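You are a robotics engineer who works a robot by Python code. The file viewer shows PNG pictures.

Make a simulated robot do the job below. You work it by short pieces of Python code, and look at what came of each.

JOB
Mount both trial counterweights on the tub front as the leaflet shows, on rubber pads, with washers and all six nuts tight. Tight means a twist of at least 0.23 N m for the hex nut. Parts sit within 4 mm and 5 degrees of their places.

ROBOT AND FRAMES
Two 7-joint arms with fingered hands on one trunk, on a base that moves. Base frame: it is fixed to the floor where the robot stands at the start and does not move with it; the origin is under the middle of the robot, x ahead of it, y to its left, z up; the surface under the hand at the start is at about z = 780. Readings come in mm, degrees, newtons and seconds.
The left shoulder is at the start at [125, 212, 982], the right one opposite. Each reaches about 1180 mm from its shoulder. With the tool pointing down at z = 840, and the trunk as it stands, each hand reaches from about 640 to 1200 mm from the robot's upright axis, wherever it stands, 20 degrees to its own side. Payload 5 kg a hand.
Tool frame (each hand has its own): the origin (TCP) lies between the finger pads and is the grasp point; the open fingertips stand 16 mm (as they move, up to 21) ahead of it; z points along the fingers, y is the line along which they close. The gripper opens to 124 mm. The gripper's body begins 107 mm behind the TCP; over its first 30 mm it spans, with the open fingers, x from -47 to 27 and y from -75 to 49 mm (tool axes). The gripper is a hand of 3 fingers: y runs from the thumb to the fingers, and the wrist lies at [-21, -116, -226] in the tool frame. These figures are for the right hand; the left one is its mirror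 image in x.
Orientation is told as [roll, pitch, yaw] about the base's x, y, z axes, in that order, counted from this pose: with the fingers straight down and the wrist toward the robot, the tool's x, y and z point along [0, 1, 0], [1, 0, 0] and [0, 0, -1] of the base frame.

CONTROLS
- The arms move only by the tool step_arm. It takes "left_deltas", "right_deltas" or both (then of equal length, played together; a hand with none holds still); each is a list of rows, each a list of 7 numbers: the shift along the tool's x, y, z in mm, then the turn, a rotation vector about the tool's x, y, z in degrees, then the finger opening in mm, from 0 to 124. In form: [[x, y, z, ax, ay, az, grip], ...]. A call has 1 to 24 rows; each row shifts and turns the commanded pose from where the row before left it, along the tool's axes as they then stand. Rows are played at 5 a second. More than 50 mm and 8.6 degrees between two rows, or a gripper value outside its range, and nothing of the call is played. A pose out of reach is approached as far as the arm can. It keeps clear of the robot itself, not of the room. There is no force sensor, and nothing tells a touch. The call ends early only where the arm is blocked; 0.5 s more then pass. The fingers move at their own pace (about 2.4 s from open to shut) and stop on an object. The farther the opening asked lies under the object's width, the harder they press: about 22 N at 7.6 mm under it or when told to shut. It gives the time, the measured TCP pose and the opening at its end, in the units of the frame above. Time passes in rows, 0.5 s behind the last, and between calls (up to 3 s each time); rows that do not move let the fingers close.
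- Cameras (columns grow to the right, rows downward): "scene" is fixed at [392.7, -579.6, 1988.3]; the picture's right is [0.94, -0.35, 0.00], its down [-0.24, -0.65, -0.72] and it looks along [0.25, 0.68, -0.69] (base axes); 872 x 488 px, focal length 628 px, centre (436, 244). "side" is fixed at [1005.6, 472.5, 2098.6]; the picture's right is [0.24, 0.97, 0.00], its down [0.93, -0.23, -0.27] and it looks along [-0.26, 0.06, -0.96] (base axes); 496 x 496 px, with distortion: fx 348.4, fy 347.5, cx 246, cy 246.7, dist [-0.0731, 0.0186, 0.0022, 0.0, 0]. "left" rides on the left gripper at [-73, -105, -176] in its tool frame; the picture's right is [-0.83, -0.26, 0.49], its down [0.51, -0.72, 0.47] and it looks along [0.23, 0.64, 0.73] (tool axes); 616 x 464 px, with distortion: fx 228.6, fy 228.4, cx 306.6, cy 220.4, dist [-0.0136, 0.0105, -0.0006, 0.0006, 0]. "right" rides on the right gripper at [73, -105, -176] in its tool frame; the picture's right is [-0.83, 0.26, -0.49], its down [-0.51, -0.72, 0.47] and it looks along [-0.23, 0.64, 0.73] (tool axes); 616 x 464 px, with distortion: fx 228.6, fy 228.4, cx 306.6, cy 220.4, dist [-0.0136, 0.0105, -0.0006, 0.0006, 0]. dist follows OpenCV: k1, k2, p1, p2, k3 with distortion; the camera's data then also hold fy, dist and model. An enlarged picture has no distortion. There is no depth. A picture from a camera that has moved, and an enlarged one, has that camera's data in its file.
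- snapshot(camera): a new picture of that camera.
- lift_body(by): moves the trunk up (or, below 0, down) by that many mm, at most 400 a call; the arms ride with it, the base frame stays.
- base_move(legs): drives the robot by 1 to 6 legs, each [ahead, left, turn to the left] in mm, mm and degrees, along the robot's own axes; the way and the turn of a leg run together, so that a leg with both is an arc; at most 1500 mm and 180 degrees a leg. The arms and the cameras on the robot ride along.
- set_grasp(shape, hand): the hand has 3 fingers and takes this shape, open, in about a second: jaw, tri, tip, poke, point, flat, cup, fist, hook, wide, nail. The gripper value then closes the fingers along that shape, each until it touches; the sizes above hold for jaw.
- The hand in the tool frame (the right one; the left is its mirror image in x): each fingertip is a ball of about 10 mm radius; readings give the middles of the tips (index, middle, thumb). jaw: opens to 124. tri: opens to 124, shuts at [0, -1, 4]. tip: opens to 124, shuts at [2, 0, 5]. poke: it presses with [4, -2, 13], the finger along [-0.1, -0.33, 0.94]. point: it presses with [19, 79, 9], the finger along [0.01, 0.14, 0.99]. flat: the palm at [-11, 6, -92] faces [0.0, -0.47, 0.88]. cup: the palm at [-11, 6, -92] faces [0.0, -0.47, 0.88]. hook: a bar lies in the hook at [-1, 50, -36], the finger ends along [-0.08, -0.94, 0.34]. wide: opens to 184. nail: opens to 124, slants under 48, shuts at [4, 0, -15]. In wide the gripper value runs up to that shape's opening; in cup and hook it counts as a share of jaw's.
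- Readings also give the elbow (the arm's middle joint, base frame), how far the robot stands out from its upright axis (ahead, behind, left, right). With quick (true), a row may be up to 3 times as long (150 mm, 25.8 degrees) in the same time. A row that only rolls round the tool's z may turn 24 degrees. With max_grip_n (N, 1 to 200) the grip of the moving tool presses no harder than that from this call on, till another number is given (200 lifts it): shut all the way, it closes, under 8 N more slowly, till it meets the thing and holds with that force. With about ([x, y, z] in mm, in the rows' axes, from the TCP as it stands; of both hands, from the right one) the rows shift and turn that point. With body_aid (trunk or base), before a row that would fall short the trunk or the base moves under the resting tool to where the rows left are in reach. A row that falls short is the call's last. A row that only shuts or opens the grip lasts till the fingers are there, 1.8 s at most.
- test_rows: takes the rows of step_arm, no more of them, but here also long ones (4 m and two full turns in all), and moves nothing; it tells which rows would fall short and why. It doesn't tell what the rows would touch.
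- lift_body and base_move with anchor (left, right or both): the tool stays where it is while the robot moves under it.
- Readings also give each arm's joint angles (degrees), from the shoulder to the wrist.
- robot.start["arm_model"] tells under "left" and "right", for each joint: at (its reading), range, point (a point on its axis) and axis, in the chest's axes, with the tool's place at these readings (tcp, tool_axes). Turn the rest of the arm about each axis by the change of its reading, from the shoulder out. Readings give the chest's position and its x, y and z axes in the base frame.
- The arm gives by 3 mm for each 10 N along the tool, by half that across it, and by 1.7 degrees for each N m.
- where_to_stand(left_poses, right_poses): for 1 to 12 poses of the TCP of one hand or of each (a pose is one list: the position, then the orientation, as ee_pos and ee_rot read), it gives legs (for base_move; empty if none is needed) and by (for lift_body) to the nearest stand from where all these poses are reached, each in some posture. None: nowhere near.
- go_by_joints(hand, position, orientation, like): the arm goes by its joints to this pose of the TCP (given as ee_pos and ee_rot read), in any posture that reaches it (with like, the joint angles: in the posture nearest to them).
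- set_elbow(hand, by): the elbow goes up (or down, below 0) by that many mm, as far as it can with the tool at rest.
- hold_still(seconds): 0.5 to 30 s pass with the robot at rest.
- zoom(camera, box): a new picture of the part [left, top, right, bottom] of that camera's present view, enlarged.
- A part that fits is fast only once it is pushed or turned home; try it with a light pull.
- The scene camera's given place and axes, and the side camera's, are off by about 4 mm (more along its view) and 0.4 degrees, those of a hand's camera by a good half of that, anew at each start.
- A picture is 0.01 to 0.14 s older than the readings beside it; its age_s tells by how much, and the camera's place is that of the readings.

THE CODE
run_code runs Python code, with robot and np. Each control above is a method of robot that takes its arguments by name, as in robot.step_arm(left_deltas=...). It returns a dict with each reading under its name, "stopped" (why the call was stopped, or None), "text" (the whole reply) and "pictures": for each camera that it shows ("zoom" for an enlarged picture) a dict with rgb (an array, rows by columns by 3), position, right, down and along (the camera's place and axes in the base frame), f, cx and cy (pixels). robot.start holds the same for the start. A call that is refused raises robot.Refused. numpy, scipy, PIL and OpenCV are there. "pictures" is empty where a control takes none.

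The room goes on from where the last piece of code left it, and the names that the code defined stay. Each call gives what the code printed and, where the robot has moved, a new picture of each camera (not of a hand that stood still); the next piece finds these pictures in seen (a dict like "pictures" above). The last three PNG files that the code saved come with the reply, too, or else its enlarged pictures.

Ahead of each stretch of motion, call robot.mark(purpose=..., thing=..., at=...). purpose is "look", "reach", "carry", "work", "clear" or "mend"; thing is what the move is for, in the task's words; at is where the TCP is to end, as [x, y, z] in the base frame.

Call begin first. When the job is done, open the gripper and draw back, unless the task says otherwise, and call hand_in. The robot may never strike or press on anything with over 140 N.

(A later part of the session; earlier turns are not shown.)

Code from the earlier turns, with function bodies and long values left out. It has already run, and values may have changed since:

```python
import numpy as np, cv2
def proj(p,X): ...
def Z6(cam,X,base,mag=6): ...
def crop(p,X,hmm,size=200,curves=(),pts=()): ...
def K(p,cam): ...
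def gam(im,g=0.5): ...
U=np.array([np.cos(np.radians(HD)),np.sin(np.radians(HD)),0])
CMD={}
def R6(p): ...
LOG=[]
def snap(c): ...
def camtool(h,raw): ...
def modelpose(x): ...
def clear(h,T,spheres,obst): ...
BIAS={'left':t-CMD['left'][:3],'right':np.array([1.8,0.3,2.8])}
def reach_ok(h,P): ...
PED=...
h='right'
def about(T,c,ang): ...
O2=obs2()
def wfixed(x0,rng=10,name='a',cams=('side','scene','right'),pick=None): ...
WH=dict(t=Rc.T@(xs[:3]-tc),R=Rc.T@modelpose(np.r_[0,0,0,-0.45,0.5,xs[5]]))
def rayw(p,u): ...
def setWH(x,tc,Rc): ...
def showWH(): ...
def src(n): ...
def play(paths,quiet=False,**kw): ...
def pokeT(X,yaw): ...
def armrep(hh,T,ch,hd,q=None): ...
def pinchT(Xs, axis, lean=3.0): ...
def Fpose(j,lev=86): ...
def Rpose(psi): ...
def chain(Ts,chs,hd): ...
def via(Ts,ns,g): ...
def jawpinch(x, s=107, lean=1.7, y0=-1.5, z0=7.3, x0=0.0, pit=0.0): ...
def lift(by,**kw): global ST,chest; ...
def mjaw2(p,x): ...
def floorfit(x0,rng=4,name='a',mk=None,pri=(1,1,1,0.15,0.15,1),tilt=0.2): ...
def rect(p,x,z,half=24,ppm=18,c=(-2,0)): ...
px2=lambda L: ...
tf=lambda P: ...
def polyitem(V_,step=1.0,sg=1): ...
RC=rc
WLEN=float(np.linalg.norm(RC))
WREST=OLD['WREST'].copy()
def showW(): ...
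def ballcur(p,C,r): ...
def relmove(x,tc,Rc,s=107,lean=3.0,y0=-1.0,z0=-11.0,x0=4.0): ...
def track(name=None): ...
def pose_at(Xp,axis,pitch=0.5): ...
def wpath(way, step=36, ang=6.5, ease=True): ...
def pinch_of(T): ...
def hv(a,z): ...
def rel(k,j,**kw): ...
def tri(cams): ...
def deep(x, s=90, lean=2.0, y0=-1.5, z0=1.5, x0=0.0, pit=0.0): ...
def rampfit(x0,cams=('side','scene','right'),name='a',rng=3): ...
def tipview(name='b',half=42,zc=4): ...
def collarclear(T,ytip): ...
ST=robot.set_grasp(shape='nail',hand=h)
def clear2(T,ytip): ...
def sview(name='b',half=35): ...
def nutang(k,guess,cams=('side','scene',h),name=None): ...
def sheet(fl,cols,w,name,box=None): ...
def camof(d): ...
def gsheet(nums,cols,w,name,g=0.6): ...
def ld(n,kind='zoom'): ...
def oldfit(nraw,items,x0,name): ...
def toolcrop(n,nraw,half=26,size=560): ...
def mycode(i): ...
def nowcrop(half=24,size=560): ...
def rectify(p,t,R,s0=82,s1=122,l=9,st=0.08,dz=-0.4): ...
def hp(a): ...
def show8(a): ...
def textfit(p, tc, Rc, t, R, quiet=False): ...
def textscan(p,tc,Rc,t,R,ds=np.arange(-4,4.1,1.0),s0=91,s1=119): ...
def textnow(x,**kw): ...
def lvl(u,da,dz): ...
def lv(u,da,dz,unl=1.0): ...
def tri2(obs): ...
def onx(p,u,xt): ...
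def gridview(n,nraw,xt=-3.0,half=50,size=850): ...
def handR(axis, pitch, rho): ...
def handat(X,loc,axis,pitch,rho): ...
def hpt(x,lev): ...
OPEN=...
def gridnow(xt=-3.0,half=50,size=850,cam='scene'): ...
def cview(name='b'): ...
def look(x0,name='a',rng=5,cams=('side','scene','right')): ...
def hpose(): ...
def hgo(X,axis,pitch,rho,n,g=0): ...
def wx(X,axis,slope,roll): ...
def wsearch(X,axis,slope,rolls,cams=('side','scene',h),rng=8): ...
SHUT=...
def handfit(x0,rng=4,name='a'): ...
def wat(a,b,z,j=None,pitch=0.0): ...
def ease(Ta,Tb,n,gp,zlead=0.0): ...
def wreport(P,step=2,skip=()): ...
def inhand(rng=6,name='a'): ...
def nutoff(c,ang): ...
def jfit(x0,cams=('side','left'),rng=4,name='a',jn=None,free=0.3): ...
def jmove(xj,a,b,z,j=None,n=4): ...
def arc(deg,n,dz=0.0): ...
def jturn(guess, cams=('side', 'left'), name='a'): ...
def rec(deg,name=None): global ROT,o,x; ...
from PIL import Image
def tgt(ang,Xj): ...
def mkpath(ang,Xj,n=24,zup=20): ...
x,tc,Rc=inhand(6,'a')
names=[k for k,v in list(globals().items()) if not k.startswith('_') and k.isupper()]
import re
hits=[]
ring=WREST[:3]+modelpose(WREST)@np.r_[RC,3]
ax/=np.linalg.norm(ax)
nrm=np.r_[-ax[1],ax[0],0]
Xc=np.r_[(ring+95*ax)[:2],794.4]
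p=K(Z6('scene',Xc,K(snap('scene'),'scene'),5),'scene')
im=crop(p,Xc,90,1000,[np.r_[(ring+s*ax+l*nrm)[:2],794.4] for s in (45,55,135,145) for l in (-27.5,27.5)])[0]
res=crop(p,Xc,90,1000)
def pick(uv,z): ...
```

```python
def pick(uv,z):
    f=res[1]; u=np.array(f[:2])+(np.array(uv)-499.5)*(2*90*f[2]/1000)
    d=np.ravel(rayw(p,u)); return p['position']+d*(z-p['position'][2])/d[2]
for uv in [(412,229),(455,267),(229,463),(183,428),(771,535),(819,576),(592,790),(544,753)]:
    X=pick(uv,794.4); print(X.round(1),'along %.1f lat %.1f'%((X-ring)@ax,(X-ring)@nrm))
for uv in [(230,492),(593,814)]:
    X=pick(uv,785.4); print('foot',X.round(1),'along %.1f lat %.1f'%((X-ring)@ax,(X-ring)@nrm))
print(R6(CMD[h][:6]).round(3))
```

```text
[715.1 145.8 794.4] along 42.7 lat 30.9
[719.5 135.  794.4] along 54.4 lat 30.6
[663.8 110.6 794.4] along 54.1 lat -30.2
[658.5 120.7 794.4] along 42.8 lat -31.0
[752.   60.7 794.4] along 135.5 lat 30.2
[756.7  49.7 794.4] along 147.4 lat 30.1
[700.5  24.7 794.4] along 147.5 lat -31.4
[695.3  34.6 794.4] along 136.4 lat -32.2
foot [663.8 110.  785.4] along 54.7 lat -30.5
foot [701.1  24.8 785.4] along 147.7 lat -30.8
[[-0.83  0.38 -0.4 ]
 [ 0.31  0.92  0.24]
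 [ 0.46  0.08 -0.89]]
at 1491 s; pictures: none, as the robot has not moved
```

```python
def boxd(X,a0,a1,l0,l1,zt):
    a=(X-ring)@ax; l=(X-ring)@nrm; d=np.array([max(a0-a,a-a1),max(l0-l,l-l1),X[2]-zt]); return np.linalg.norm(np.maximum(d,0))+min(d.max(),0)
OT={'rest1':lambda X:boxd(X,42.7,54.4,-31,31,794.4),'rest2':lambda X:boxd(X,136,147.5,-31,31,794.4),'tray':lambda X:X[2]-785.4}
OT.update({k:O2[k] for k in('p0','p1','p2','p5','d0','d1','tub','near','leaf')})
T1=CMD[h][:6].copy(); Xj1=x[:3].copy(); ANG_=(309.2-x[5])%360
def tgt(z,sh=3.0,lat=0.0):
    Q=about(T1,Xj1[:2],ANG_); Q[:3]+=np.r_[WREST[:2],z]+sh*ax+lat*nrm-Xj1; return Q
def hrep(Q,sph):
    R=R6(Q); out=[]
    for s_ in sph:
        X=Q[:3]+BIAS[h]+R@s_[:3]; d,k=min((f(X)-s_[3],k) for k,f in OT.items()); out.append('%s a%.0f l%.0f z%.0f %s %.1f'%(s_[:3],(X-ring)@ax,(X-ring)@nrm,X[2],k,d))
    print('\n'.join(out))
Q=tgt(811); print(ANG_,Q); hrep(Q,np.array(SHUT)); print(); hrep(Q,np.array(OPEN))
QH=tgt(826)
v=np.r_[0.15,0.4,0.65,0.88,np.ones(16),0.88,0.65,0.4,0.15]; s=np.r_[0,np.cumsum(v)]/v.sum()
sm=lambda t:(lambda t:t*t*(3-2*t))(np.clip(t,0,1))
P=[]
for i,si in enumerate(s):
    A=about(T1,T1[:2],ANG_*si); w=1-(1-si)**1.35
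    A[:2]=T1[:2]+(QH[:2]-T1[:2])*w+U[:2]*14*np.sin(np.pi*si); A[2]=T1[2]+(QH[2]-T1[2])*sm((si-0.12)/0.70); P.append(np.r_[A,0])
P=np.array(P); print(np.abs(np.diff(P[:,5])).max()); wreport(P,2)
for A in P[::3]:
    R=R6(A); j=A[:3]+R@WH['t']; print(j.round(0),'u %.0f'%(j[:2]@U[:2]), clear(h,A[:6],SHUT,OT)[:2])
reach_ok(h,P)
```

```text
161.9352604397997 [702.07  82.87 783.78 -20.86 -18.27 230.6 ]
[  7.    5.4 -15.2] a96 l-11 z801 tray 5.7
[  2.  -7. -17.] a85 l-2 z800 tray 3.8
[  6.   21.5 -19. ] a100 l-26 z805 tray 9.1
[  7.  42. -42.] a99 l-48 z828 tray 30.0
[  5.  42. -98.] a73 l-56 z877 rest1 72.9
[  0. -39. -26.] a66 l25 z804 rest1 2.9
[  0. -57. -67.] a40 l35 z839 rest1 29.1
[-14.   -6.4 -50. ] a59 l-14 z822 rest1 15.5
[-16.  27. -39.] a76 l-43 z814 tray 15.1
[-18.  42. -95.] a56 l-65 z863 rest1 62.0
[-10. -45. -90.] a27 l17 z856 rest1 35.5

[  5.  24. -14.] a103 l-28 z801 tray 5.1
[  3.  -24.5 -16. ] a79 l14 z798 tray 2.1
[  5.  40. -24.] a105 l-44 z811 tray 14.5
[  5.  55. -48.] a101 l-61 z833 tray 34.8
[  5.  52. -80.] a85 l-63 z861 tray 61.9
[  2. -50. -24.] a64 l36 z803 rest1 1.3
[  0. -58. -67.] a40 l36 z839 rest1 29.2
[-14.   2. -37.] a68 l-20 z811 rest1 9.2
[-15.  36. -37.] a82 l-51 z813 tray 14.5
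[-18.  48. -75.] a68 l-68 z846 tray 46.6
8.032502998005953
[774. 252. 883.  14.  24.  69.] jaw [704. 317. 911.] wrench (6.1, 'nutF') hand 48.3 near
[772. 247. 883.  12.  25.  73.] jaw [698. 306. 911.] wrench (7.7, 'nutF') hand 50.3 near
[768. 231. 883.   7.  27.  85.] jaw [683. 273. 911.] wrench (17.2, 'near') hand 57.6 near
[763. 211. 879.  -1.  28. 101.] jaw [669. 228. 908.] wrench (55.1, 'near') hand 61.1 near
[757. 192. 869.  -9.  26. 118.] jaw [662. 183. 897.] wrench (99.0, 'near') hand 66.5 near
[750. 173. 853. -16.  23. 134.] jaw [662. 138. 882.] wrench (108.2, 'tub') hand 72.8 near
[743. 155. 835. -21.  18. 150.] jaw [668.  97. 864.] wrench (92.4, 'tub') hand 68.4 near
[735. 138. 819. -25.  11. 166.] jaw [679.  61. 847.] wrench (81.2, 'tub') hand 75.1 near
[727. 121. 805. -27.   4. 182.] jaw [694.  32. 834.] wrench (78.3, 'tub') hand 98.9 near
[718. 106. 799. -27.  -4. 198.] jaw [711.  12. 828.] wrench (83.0, 'tub') hand 103.7 tub
[709.  93. 799. -25. -12. 214.] jaw [729.   0. 827.] wrench (96.4, 'near') hand 104.8 near
[704.  85. 799. -22. -17. 226.] jaw [742.  -1. 827.] wrench (108.9, 'near') hand 109.4 near
[702.  83. 799. -21. -18. 231.] jaw [747.   0. 827.] wrench (114.8, 'near') hand 111.6 near
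[705. 317. 911.] u 773 (np.float64(48.8), 'near')
[691. 292. 911.] u 751 (np.float64(53.7), 'near')
[669. 228. 908.] u 704 (np.float64(61.3), 'near')
[662. 160. 889.] u 670 (np.float64(70.9), 'near')
[668.  97. 863.] u 650 (np.float64(50.2), 'p5')
[687.  46. 839.] u 646 (np.float64(24.8), 'rest1')
[712.  11. 827.] u 655 (np.float64(18.6), 'tray')
[737.  -2. 827.] u 673 (np.float64(16.5), 'rest1')
[748.   0. 827.] u 684 (np.float64(14.8), 'rest1')
at 1491 s; pictures: scene, side
```

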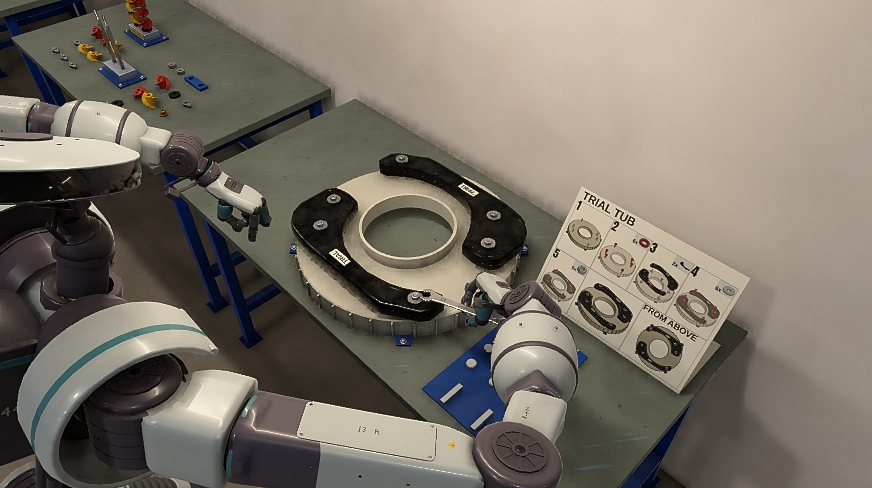

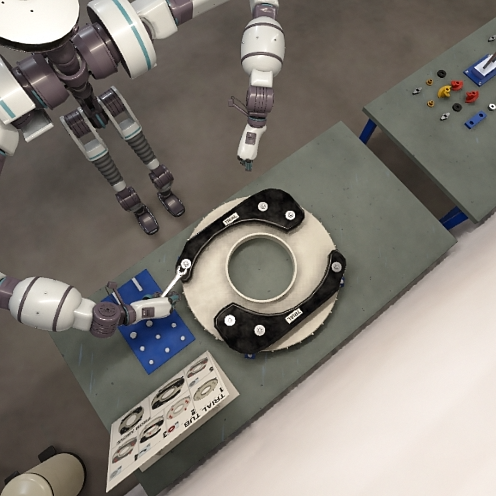

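```python
QH=tgt(822,sh=6)
P=[]
for i,si in enumerate(s):
    A=about(T1,T1[:2],ANG_*si); w=1-(1-si)**1.35
    A[:2]=T1[:2]+(QH[:2]-T1[:2])*w+U[:2]*14*np.sin(np.pi*si); A[2]=T1[2]+(QH[2]-T1[2])*(0.88*sm((si-0.08)/0.58)+0.12*sm((si-0.5)/0.5)); P.append(np.r_[A,0])
P=np.array(P); wreport(P,3)
print(min(clear(h,A[:6],SHUT,OT)[0] for A in P), min(OT[k](A[:3]+R6(A)@[-21,-116,-226]) for A in P for k in('near','tub','leaf')))
assert min(clear(h,A[:6],SHUT,OT)[0] for A in P)>10
reach_ok(h,P)
robot.mark(purpose='carry',thing='wrench',at=[float(a) for a in QH[:3]])
play({h:P})
```

```text
[774. 252. 883.  14.  24.  69.] jaw [704. 317. 911.] wrench (6.1, 'nutF') hand 48.3 near
[771. 240. 883.  10.  26.  78.] jaw [691. 292. 911.] wrench (15.5, 'near') hand 53.5 near
[763. 211. 874.  -1.  28. 101.] jaw [669. 228. 902.] wrench (54.7, 'near') hand 59.2 near
[754. 181. 848. -12.  25. 126.] jaw [662. 159. 876.] wrench (112.1, 'tub') hand 70.0 near
[744. 153. 820. -21.  18. 150.] jaw [669.  95. 848.] wrench (90.6, 'tub') hand 66.4 near
[732. 127. 803. -27.   7. 174.] jaw [687.  44. 832.] wrench (80.4, 'tub') hand 87.4 near
[719. 103. 799. -27.  -4. 198.] jaw [712.   9. 827.] wrench (85.4, 'tub') hand 105.9 tub
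[707.  85. 795. -24. -15. 221.] jaw [738.  -4. 824.] wrench (105.9, 'near') hand 109.7 near
[703.  80. 795. -21. -18. 231.] jaw [748.  -2. 823.] wrench (117.9, 'near') hand 114.3 near
13.0 95.2268331695965
t 1496.2 right at [702.2   79.6  794.8  -20.66 -18.   230.21] err [-1.09 -0.53  0.02  0.19  0.28 -0.39] grip 0.0 tips [[9.9, 5.0, -14.4], [-12.1, -2.7, -71.5], [2.8, -7.4, -17.2]] q [105.1, 35.3, -118.5, 96.9, 86.9, -106.0, -132.6] elbow [660.4, -115.5, 1212.4]
at 1496 s; pictures: scene, right, side
```

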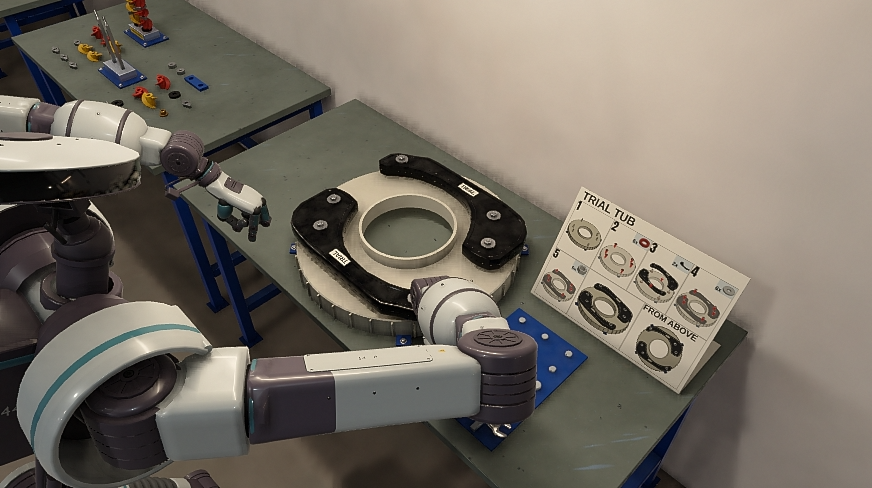

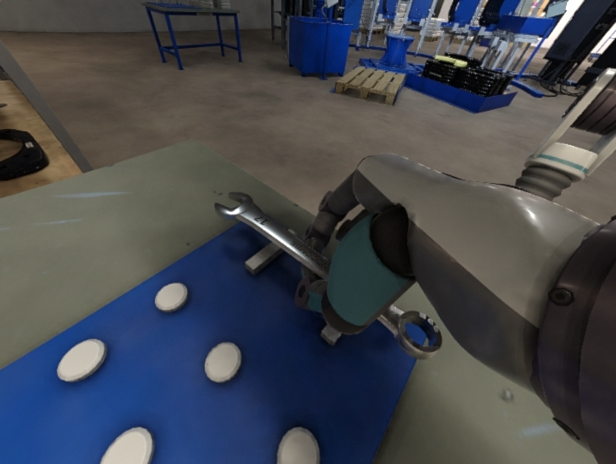

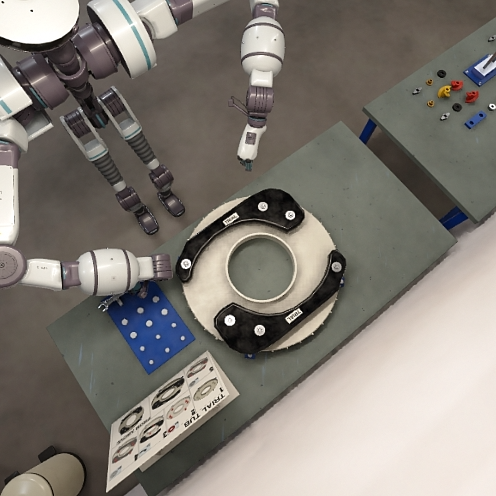

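```python
x,tc,Rc=inhand(4,'a')
rg=x[:3]+modelpose(x)@np.r_[RC,3]
print('jaw a/l',(x[:3]-ring)@ax,(x[:3]-ring)@nrm,'ring',(rg-ring)@ax,(rg-ring)@nrm,rg[2])
print(tc, CMD[h][:3])
pr=K(snap(h),h) if False else snap(h)
def rectpts(a0,a1): return np.array([np.r_[(ring+a*ax+l*nrm)[:2],794.4] for a,l in((a0,-31),(a0,31),(a1,31),(a1,-31),(a0,-31))])
Xc=np.r_[(ring+95*ax)[:2],800]
z=Z6(h,Xc,pr,2.2)
im=np.ascontiguousarray(gam(z['rgb'],0.6)); im=np.array(Image.fromarray(im).resize((1232,928),Image.LANCZOS))
import cv2
for r_ in (rectpts(42.7,54.4),rectpts(136,147.5)):
    uv=(proj(z,r_)+0.5)*2; cv2.polylines(im,[uv.round().astype(np.int32)],False,(0,255,0),1)
Image.fromarray(im).save('b.png')
```

```text
hand fit 0.78 [0.87, 0.73] [ 0.86  0.05 -0.46  0.58 -0.22  0.23]
hand fit 0.76 [0.88, 0.68] [-0.    0.07  0.08 -0.05 -0.15  0.05]
   lever 110.7 top at pinch y -11.98 z -32.55 | droop(jaw down) 27.8 swivel 24.8 roll 9.3
   world: jaw [750.   -4.3 821. ] dir 309.6 slope -1.6 roll 4.7 in hand [90.7 34.6 18.7]
jaw a/l 194.10466964264302 2.1167332846773985 ring 5.700508338267415 0.15661170621455367 829.2110870111818
[703.43  78.54 793.72] [703.29  80.13 794.78]
at 1496 s; pictures: a.png, b.png
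```

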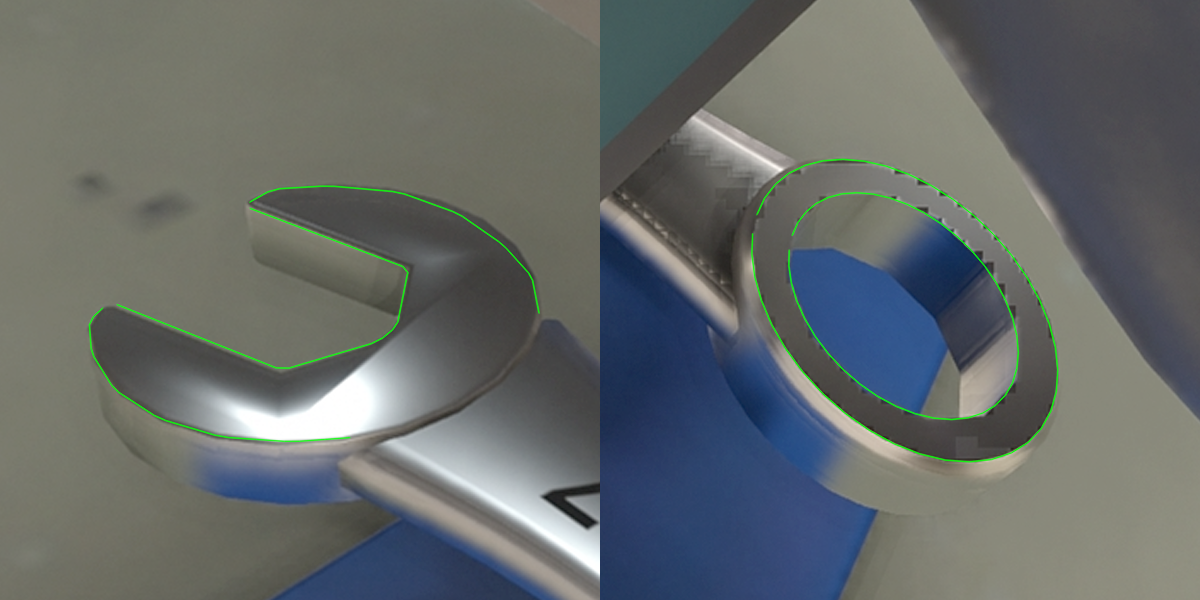

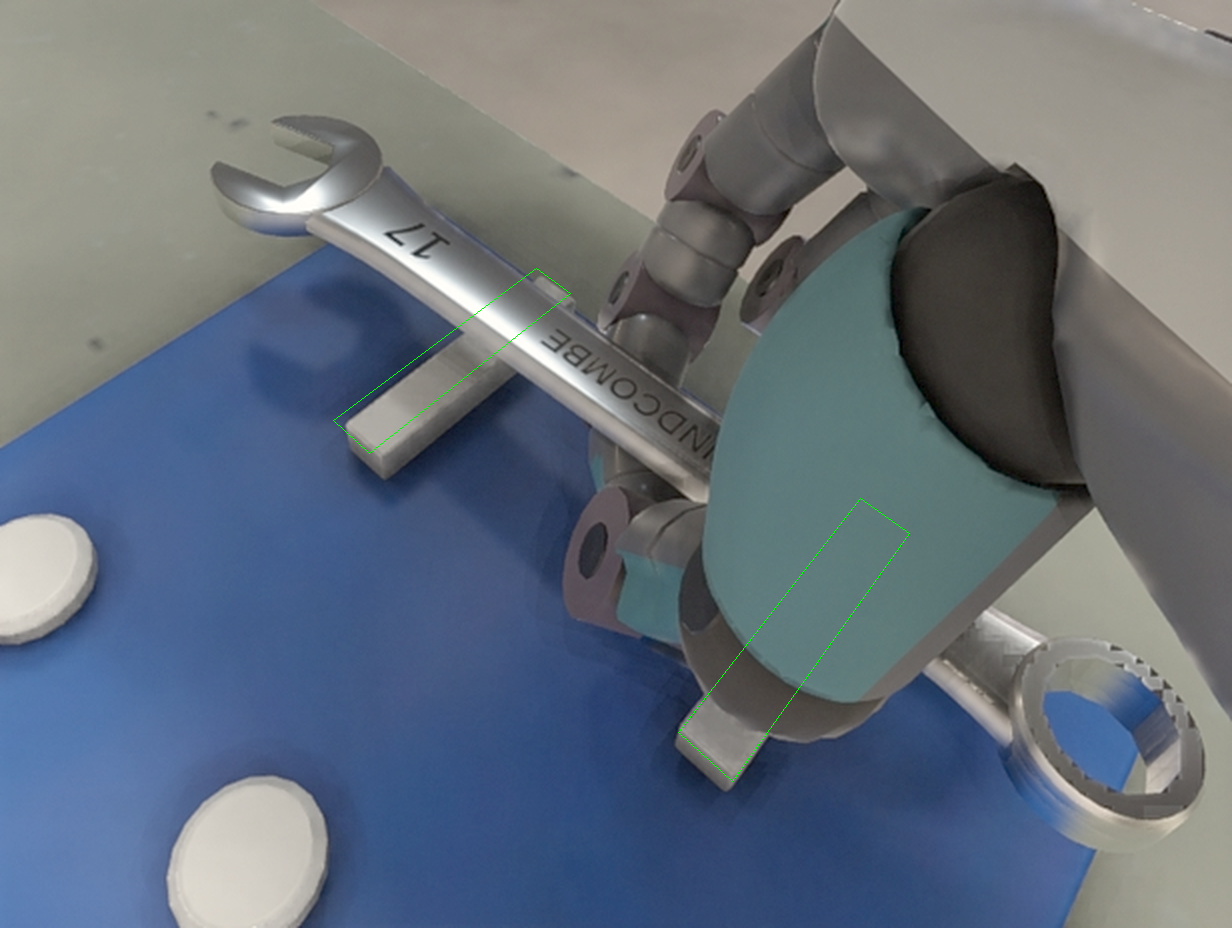

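```python
Ta=CMD[h][:6].copy(); Tb=Ta.copy(); Tb[2]-=11.0; Tb[:3]+=-1.0*nrm-1.5*ax
yv=R6(Tb)[:,1].copy(); yv[2]=0
P=list(ease(Ta,Tb,5,np.zeros(3)))
for g in (4,8,12,16,20,24,28):
    A=Tb.copy(); A[:3]+=yv*5*g/28; A[2]+=1.0*g/28; P.append(np.r_[A,g])
P=np.array(P)
robot.mark(purpose='carry',thing='wrench',at=[float(a) for a in Tb[:3]])
play({h:P})
pr=snap(h); z=Z6(h,Xc,pr,2.2); Image.fromarray(gam(z['rgb'],0.6)).resize((1232,928),Image.LANCZOS).save('b.png')
```

```text
t 1500.0 right at [700.4   75.3  784.7  -20.64 -18.04 230.54] err [ 1.87 -2.   -0.08  0.22  0.23 -0.07] grip 31.5 tips [[4.3, 24.5, -14.4], [-12.1, -4.9, -56.8], [2.8, -27.0, -16.9]] q [105.0, 35.0, -119.8, 97.1, 86.7, -104.8, -132.2] elbow [659.8, -113.3, 1210.0]
at 1500 s; pictures: scene, right, side, b.png
```

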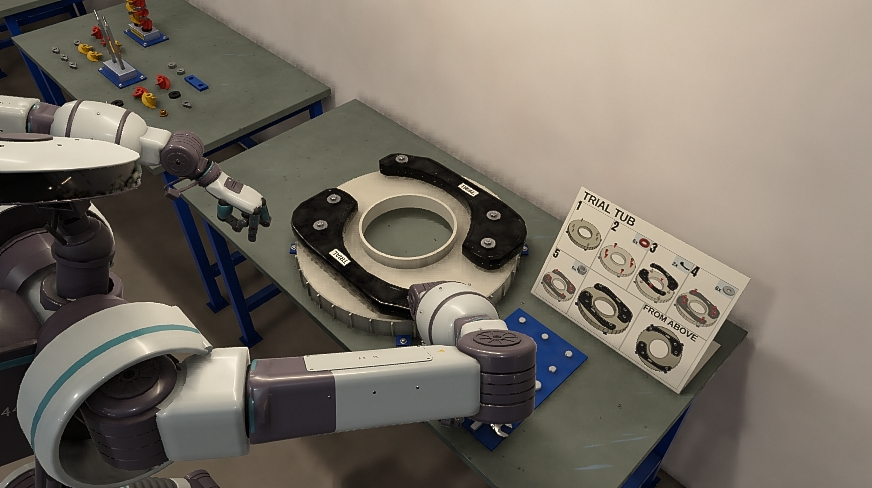

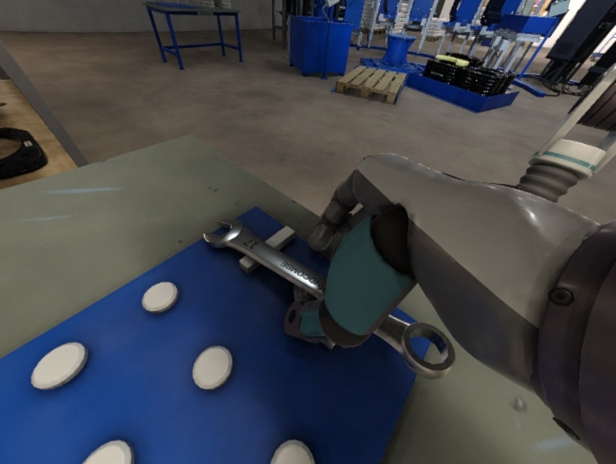

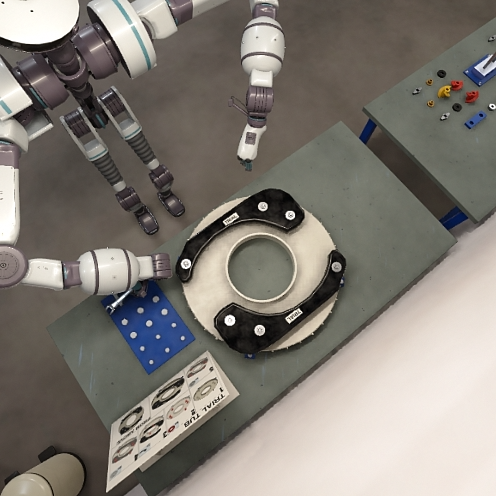

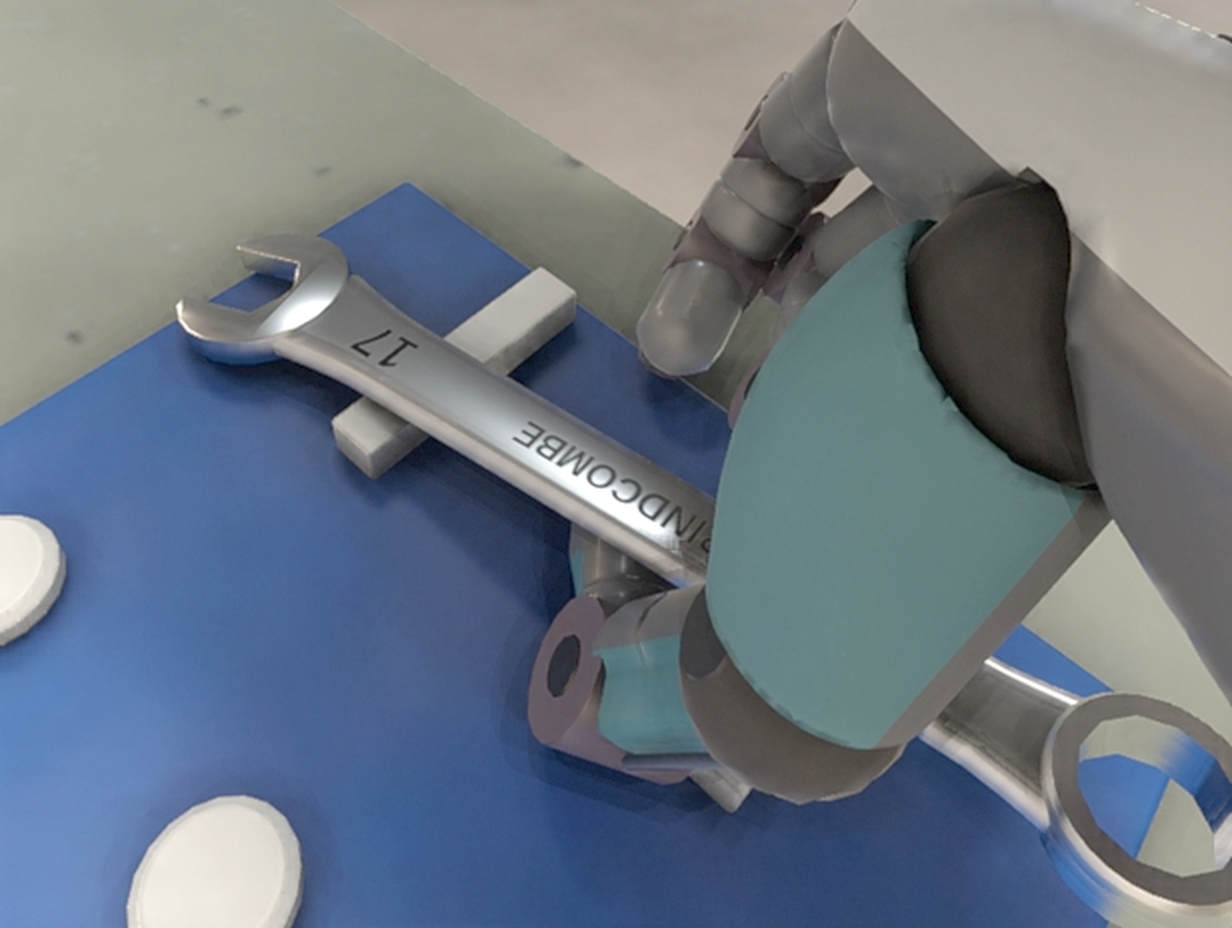

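```python
seen_={}
for e in LOG:
    if len(e)<4 or not isinstance(e[3],dict): continue
    st=e[3]; hh=e[0]
    if st.get(hh+'_shape')=='nail':
        g=round(float(e[1][6])); seen_.setdefault((hh,g),(st[hh+'_grip_width'],st[hh+'_fingertips']))
for k in sorted(seen_,key=lambda k:k[1]): print(k,seen_[k])
x0=wsearch(np.r_[(ring+192*ax+16*nrm)[:2],797],296,-6,[-5,5,15],rng=10)
x,tc,Rc=wfixed(x0,rng=10,name='a')
def wstate(x):
    Rm=modelpose(x); rg=x[:3]+Rm@np.r_[RC,3]; e=-Rm@np.r_[RC,0]/WLEN
    print('jaw a %.1f l %.1f z %.1f | ring a %.1f l %.1f z %.1f | dir err %.1f slope %.1f roll %.1f'%((x[:3]-ring)@ax,(x[:3]-ring)@nrm,x[2],(rg-ring)@ax,(rg-ring)@nrm,rg[2],(x[5]+50.83+180)%360-180,np.degrees(np.arcsin(e[2])),np.degrees(np.arcsin(np.cross(Rm[:,2],e)[2]))))
wstate(x); setWH(x,tc,Rc); showWH()
for t_ in ST['right_fingertips']:
    X=tc+Rc@t_; print('tip a %.1f l %.1f z %.1f'%((X-ring)@ax,(X-ring)@nrm,X[2]))
```

```text
('right', 0) (34.9, [[4.2, 26.4, -14.6], [-13.4, -4.5, -63.4], [2.7, -29.4, -17.3]])
('left', 0) (35.7, [[-3.6, 26.7, -14.6], [12.7, -5.2, -64.0], [-3.4, -29.2, -17.6]])
('right', 8) (5.0, [[5.2, 10.2, -15.1], [-13.3, -3.7, -65.7], [3.0, -12.2, -18.4]])
('right', 10) (8.2, [[6.2, 13.4, -16.1], [-13.3, -4.0, -70.3], [2.7, -13.2, -17.2]])
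('right', 11) (12.4, [[5.9, 14.6, -14.1], [-12.5, -4.1, -57.0], [2.5, -18.7, -16.1]])
('right', 13) (14.5, [[5.7, 16.1, -16.5], [-12.9, -5.1, -62.9], [2.8, -16.0, -18.3]])
('right', 14) (12.3, [[5.4, 15.9, -14.4], [-12.4, -5.2, -56.5], [3.8, -17.5, -15.5]])
('right', 15) (16.6, [[5.4, 17.1, -13.8], [-11.8, -4.9, -57.3], [3.0, -19.8, -16.7]])
('right', 19) (18.0, [[5.2, 20.7, -13.9], [-12.6, -4.2, -62.9], [1.9, -20.0, -15.7]])
('right', 20) (18.2, [[5.5, 20.6, -14.5], [-12.9, -4.1, -57.3], [3.0, -19.9, -16.3]])
('right', 21) (22.6, [[5.9, 18.8, -15.5], [-13.0, -5.5, -59.9], [3.0, -21.0, -18.3]])
('right', 22) (21.4, [[4.7, 20.0, -14.3], [-13.0, -4.0, -57.6], [3.0, -22.9, -15.5]])
('right', 24) (23.5, [[4.9, 21.5, -14.0], [-12.7, -4.0, -57.7], [3.2, -22.8, -16.9]])
('right', 26) (23.0, [[4.9, 21.7, -13.9], [-13.0, -3.9, -56.2], [2.8, -23.2, -15.7]])
('right', 27) (27.8, [[4.1, 23.9, -14.9], [-12.4, -4.0, -56.3], [2.3, -25.6, -16.8]])
('right', 28) (29.0, [[4.0, 23.6, -14.3], [-12.9, -3.7, -56.4], [3.0, -24.4, -17.5]])
('right', 29) (28.6, [[4.0, 24.0, -13.8], [-12.0, -4.7, -56.7], [3.9, -25.2, -17.4]])
('right', 30) (29.9, [[3.9, 24.2, -14.5], [-12.8, -4.3, -57.7], [2.9, -26.1, -16.9]])
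('right', 33) (30.6, [[4.0, 23.6, -15.1], [-12.5, -3.6, -57.3], [3.3, -25.5, -17.7]])
('right', 34) (33.1, [[4.3, 26.7, -14.0], [-12.1, -4.0, -57.6], [2.6, -27.2, -15.8]])
('right', 40) (39.6, [[3.6, 30.1, -14.8], [-13.0, -4.6, -56.6], [2.5, -31.1, -16.6]])
('right', 41) (40.9, [[3.1, 31.2, -13.7], [-13.1, -3.8, -57.4], [3.3, -30.9, -17.2]])
('right', 42) (41.4, [[4.5, 31.7, -13.8], [-12.9, -4.1, -57.0], [3.1, -31.6, -15.9]])
('right', 43) (43.4, [[2.9, 30.2, -14.6], [-13.3, -3.8, -57.2], [2.8, -32.9, -17.4]])
('right', 46) (45.3, [[2.0, 31.8, -14.5], [-13.3, -3.8, -57.2], [2.8, -34.2, -17.6]])
('right', 47) (47.9, [[3.3, 34.0, -14.7], [-13.2, -3.7, -56.6], [1.2, -34.7, -15.7]])
('left', 47) (47.9, [[-2.5, 33.4, -14.9], [13.4, -4.8, -56.9], [-3.2, -33.4, -17.3]])
('right', 48) (49.0, [[3.1, 33.4, -14.1], [-13.6, -4.1, -57.5], [3.2, -35.0, -15.3]])
('left', 48) (48.2, [[-2.9, 34.2, -14.5], [13.0, -4.0, -56.2], [-4.2, -35.7, -16.4]])
('right', 52) (54.6, [[0.9, 38.2, -5.7], [-13.6, -4.0, -56.1], [2.2, -37.1, -11.8]])
('left', 60) (58.5, [[-0.9, 39.7, -5.8], [11.9, -3.5, -57.0], [1.3, -39.5, -7.6]])
-5 [0.94 0.78 0.6 ]
5 [0.93 0.75 0.66]
15 [0.86 0.68 0.46]
   side jaw 0.94 [-0.5  5.5 -1.9]
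   side ring 0.51 [12.3 -2.2 -2.6]
   scene jaw 0.75 [-2.1  2.3  0.5]
   scene ring 0.14 [-0.   2.7  1.7]
   right jaw 0.65 [-0.5  3.8 -3.9]
   right ring 0.59 [-6.9  0.3  4. ]
wrench [761.2    8.   793.51   9.96   5.68 311.58] ring [679.83 173.28 833.86] fit 0.64 in tool jaw [85.7 10.2 33.2] ring [-43.8 -59.4 -85. ]
jaw a 187.4 l 17.3 z 793.5 | ring a 3.3 l 9.8 z 833.9 | dir err 2.4 slope -11.4 roll -0.7
   lever 116.6 top at pinch y -33.14 z -38.10 | droop(jaw down) 37.9 swivel 21.8 roll 8.0
tip a 108.5 l -35.9 z 799.6
tip a 64.2 l -22.1 z 827.4
tip a 84.0 l 9.5 z 797.3
at 1500 s; pictures: a.png
```

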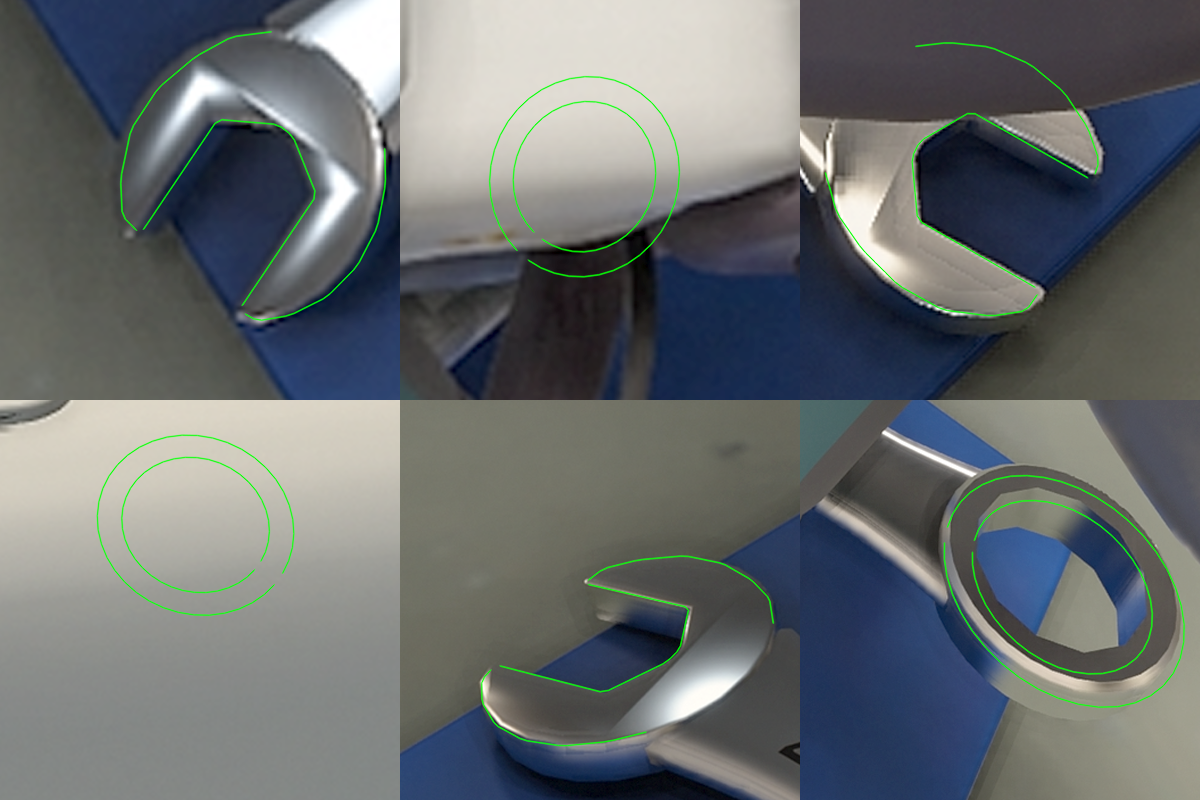

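```python
Ta=CMD[h][:6].copy(); Ra=R6(Ta)
TT={28:[2.8,-27,-16.9],36:[2.7,-29.0,-16.6],42:[2.8,-32,-16.5],48:[2.8,-35,-16],52:[2.2,-37.1,-11.8],56:[1.5,-38.4,-9.4],60:[1.0,-39.8,-7.2],66:[0.5,-42.8,-3.5]}
X0_=Ta[:3]+Ra@TT[28]
P=[np.r_[Ta,28]]
gs=[36,42,48,52,56,60,66]
for i,g in enumerate(gs):
    f=(i+1)/len(gs); Xd=X0_+ax*5*min(1,2*f)+nrm*4*f+[0,0,1.0*f+(1.0 if g>=48 else 0)]
    A=Ta.copy(); A[:3]=Xd-Ra@TT[g]; P.append(np.r_[A,g])
P=np.array(P); print(P.round(1))
robot.mark(purpose='clear',thing='wrench',at=[float(a) for a in P[-1][:3]])
play({h:P})
pr=snap(h); z=Z6(h,Xc,pr,2.0); Image.fromarray(gam(z['rgb'],0.6)).resize((1232,928),Image.LANCZOS).save('b.png')
tc,Rc=camtool(h,pr)
for t_ in ST['right_fingertips']:
    X=tc+Rc@t_; print('tip a %.1f l %.1f z %.1f'%((X-ring)@ax,(X-ring)@nrm,X[2]))
```

```text
[[698.5  77.3 784.8 -20.9 -18.3 230.6  28. ]
 [698.3  74.8 785.4 -20.9 -18.3 230.6  36. ]
 [697.4  71.5 785.8 -20.9 -18.3 230.6  42. ]
 [696.4  68.3 787.6 -20.9 -18.3 230.6  48. ]
 [695.   67.4 791.9 -20.9 -18.3 230.6  52. ]
 [694.4  67.1 794.6 -20.9 -18.3 230.6  56. ]
 [693.7  66.8 797.  -20.9 -18.3 230.6  60. ]
 [691.5  65.8 800.9 -20.9 -18.3 230.6  66. ]]
t 1501.9 right at [688.7   66.9  802.1  -20.71 -18.14 230.76] err [-2.79  1.11  1.21  0.15  0.14  0.16] grip 64.2 tips [[0.4, 42.2, -0.3], [-12.1, -4.9, -56.8], [0.2, -43.0, -1.7]] q [106.3, 36.9, -119.5, 100.5, 87.0, -106.0, -131.0] elbow [658.4, -126.5, 1220.8]
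tip a 124.2 l -62.0 z 806.2
tip a 68.9 l -32.9 z 846.9
tip a 86.4 l 14.2 z 800.9
at 1502 s; pictures: scene, right, side, b.png
```

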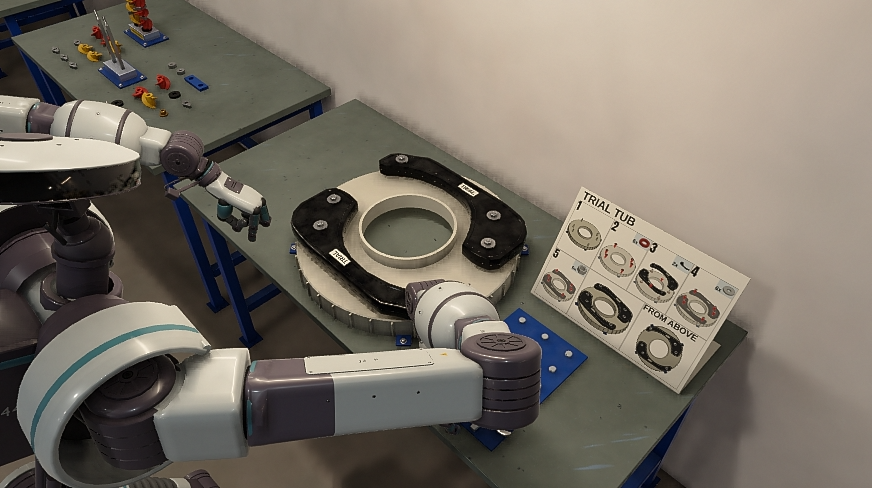

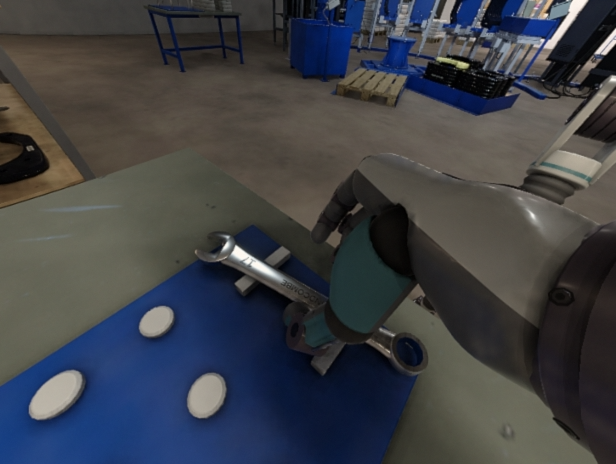

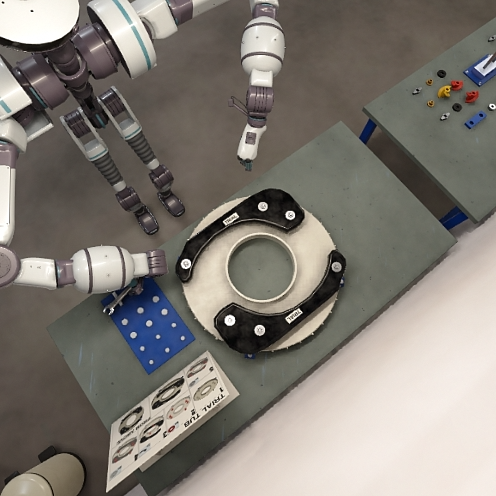

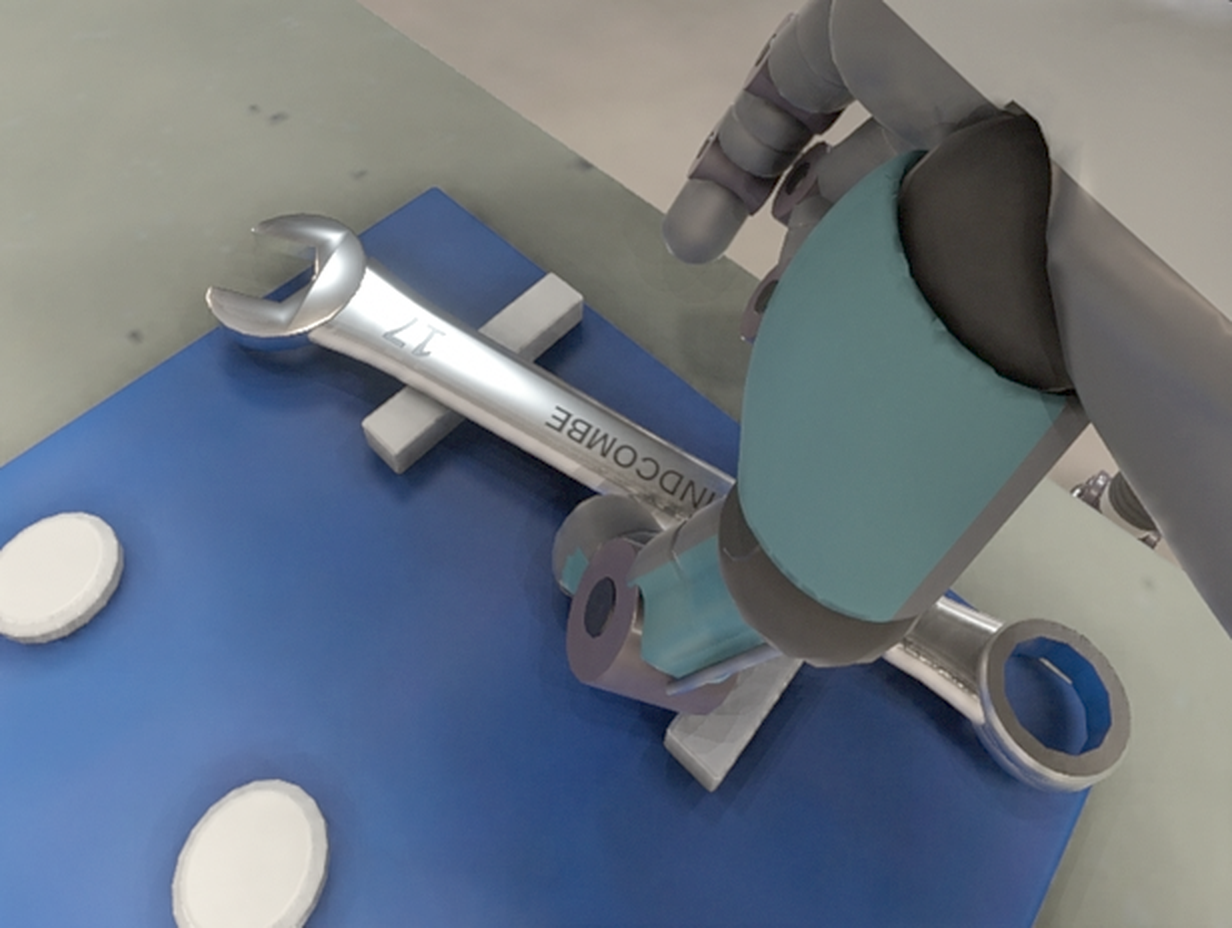

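```python
x0=wx(np.r_[(ring+190*ax+12*nrm)[:2],800.6],293.7+8,-0.3,0)
x,tc,Rc=wfixed(x0,rng=12,name='a',cams=('side','scene',h)); wstate(x)
x,tc,Rc=handfit(x,rng=4,name='b'); wstate(x)
```

```text
side jaw 0.96 [ 5.3  1.4 -1.5]
   side ring 0.45 [-8.7  7.   0.7]
   scene jaw 0.39 [5.3 1.8 2.5]
   scene ring 0.16 [-6.  12.8  6.7]
   right jaw 0.75 [ 7.   2.3 -2. ]
   right ring 0.86 [-3.  -4.1  1.7]
wrench [763.45   5.72 800.32  -0.28   0.92 320.64] ring [654.39 159.53 804.32] fit 0.70 in tool jaw [83.3 -1.6 45.5] ring [-75.4 -48.1 -45.2]
jaw a 190.4 l 18.5 z 800.3 | ring a 5.6 l -19.0 z 804.3 | dir err 11.5 slope -0.3 roll -0.9
hand fit 0.70 [0.74, 0.93] [ 1.37  1.45  1.6  -1.29  0.33  0.76]
jaw a 189.6 l 20.3 z 801.9 | ring a 5.3 l -19.6 z 803.2 | dir err 12.2 slope 0.5 roll -1.9
at 1502 s; pictures: a.png, b.png
```

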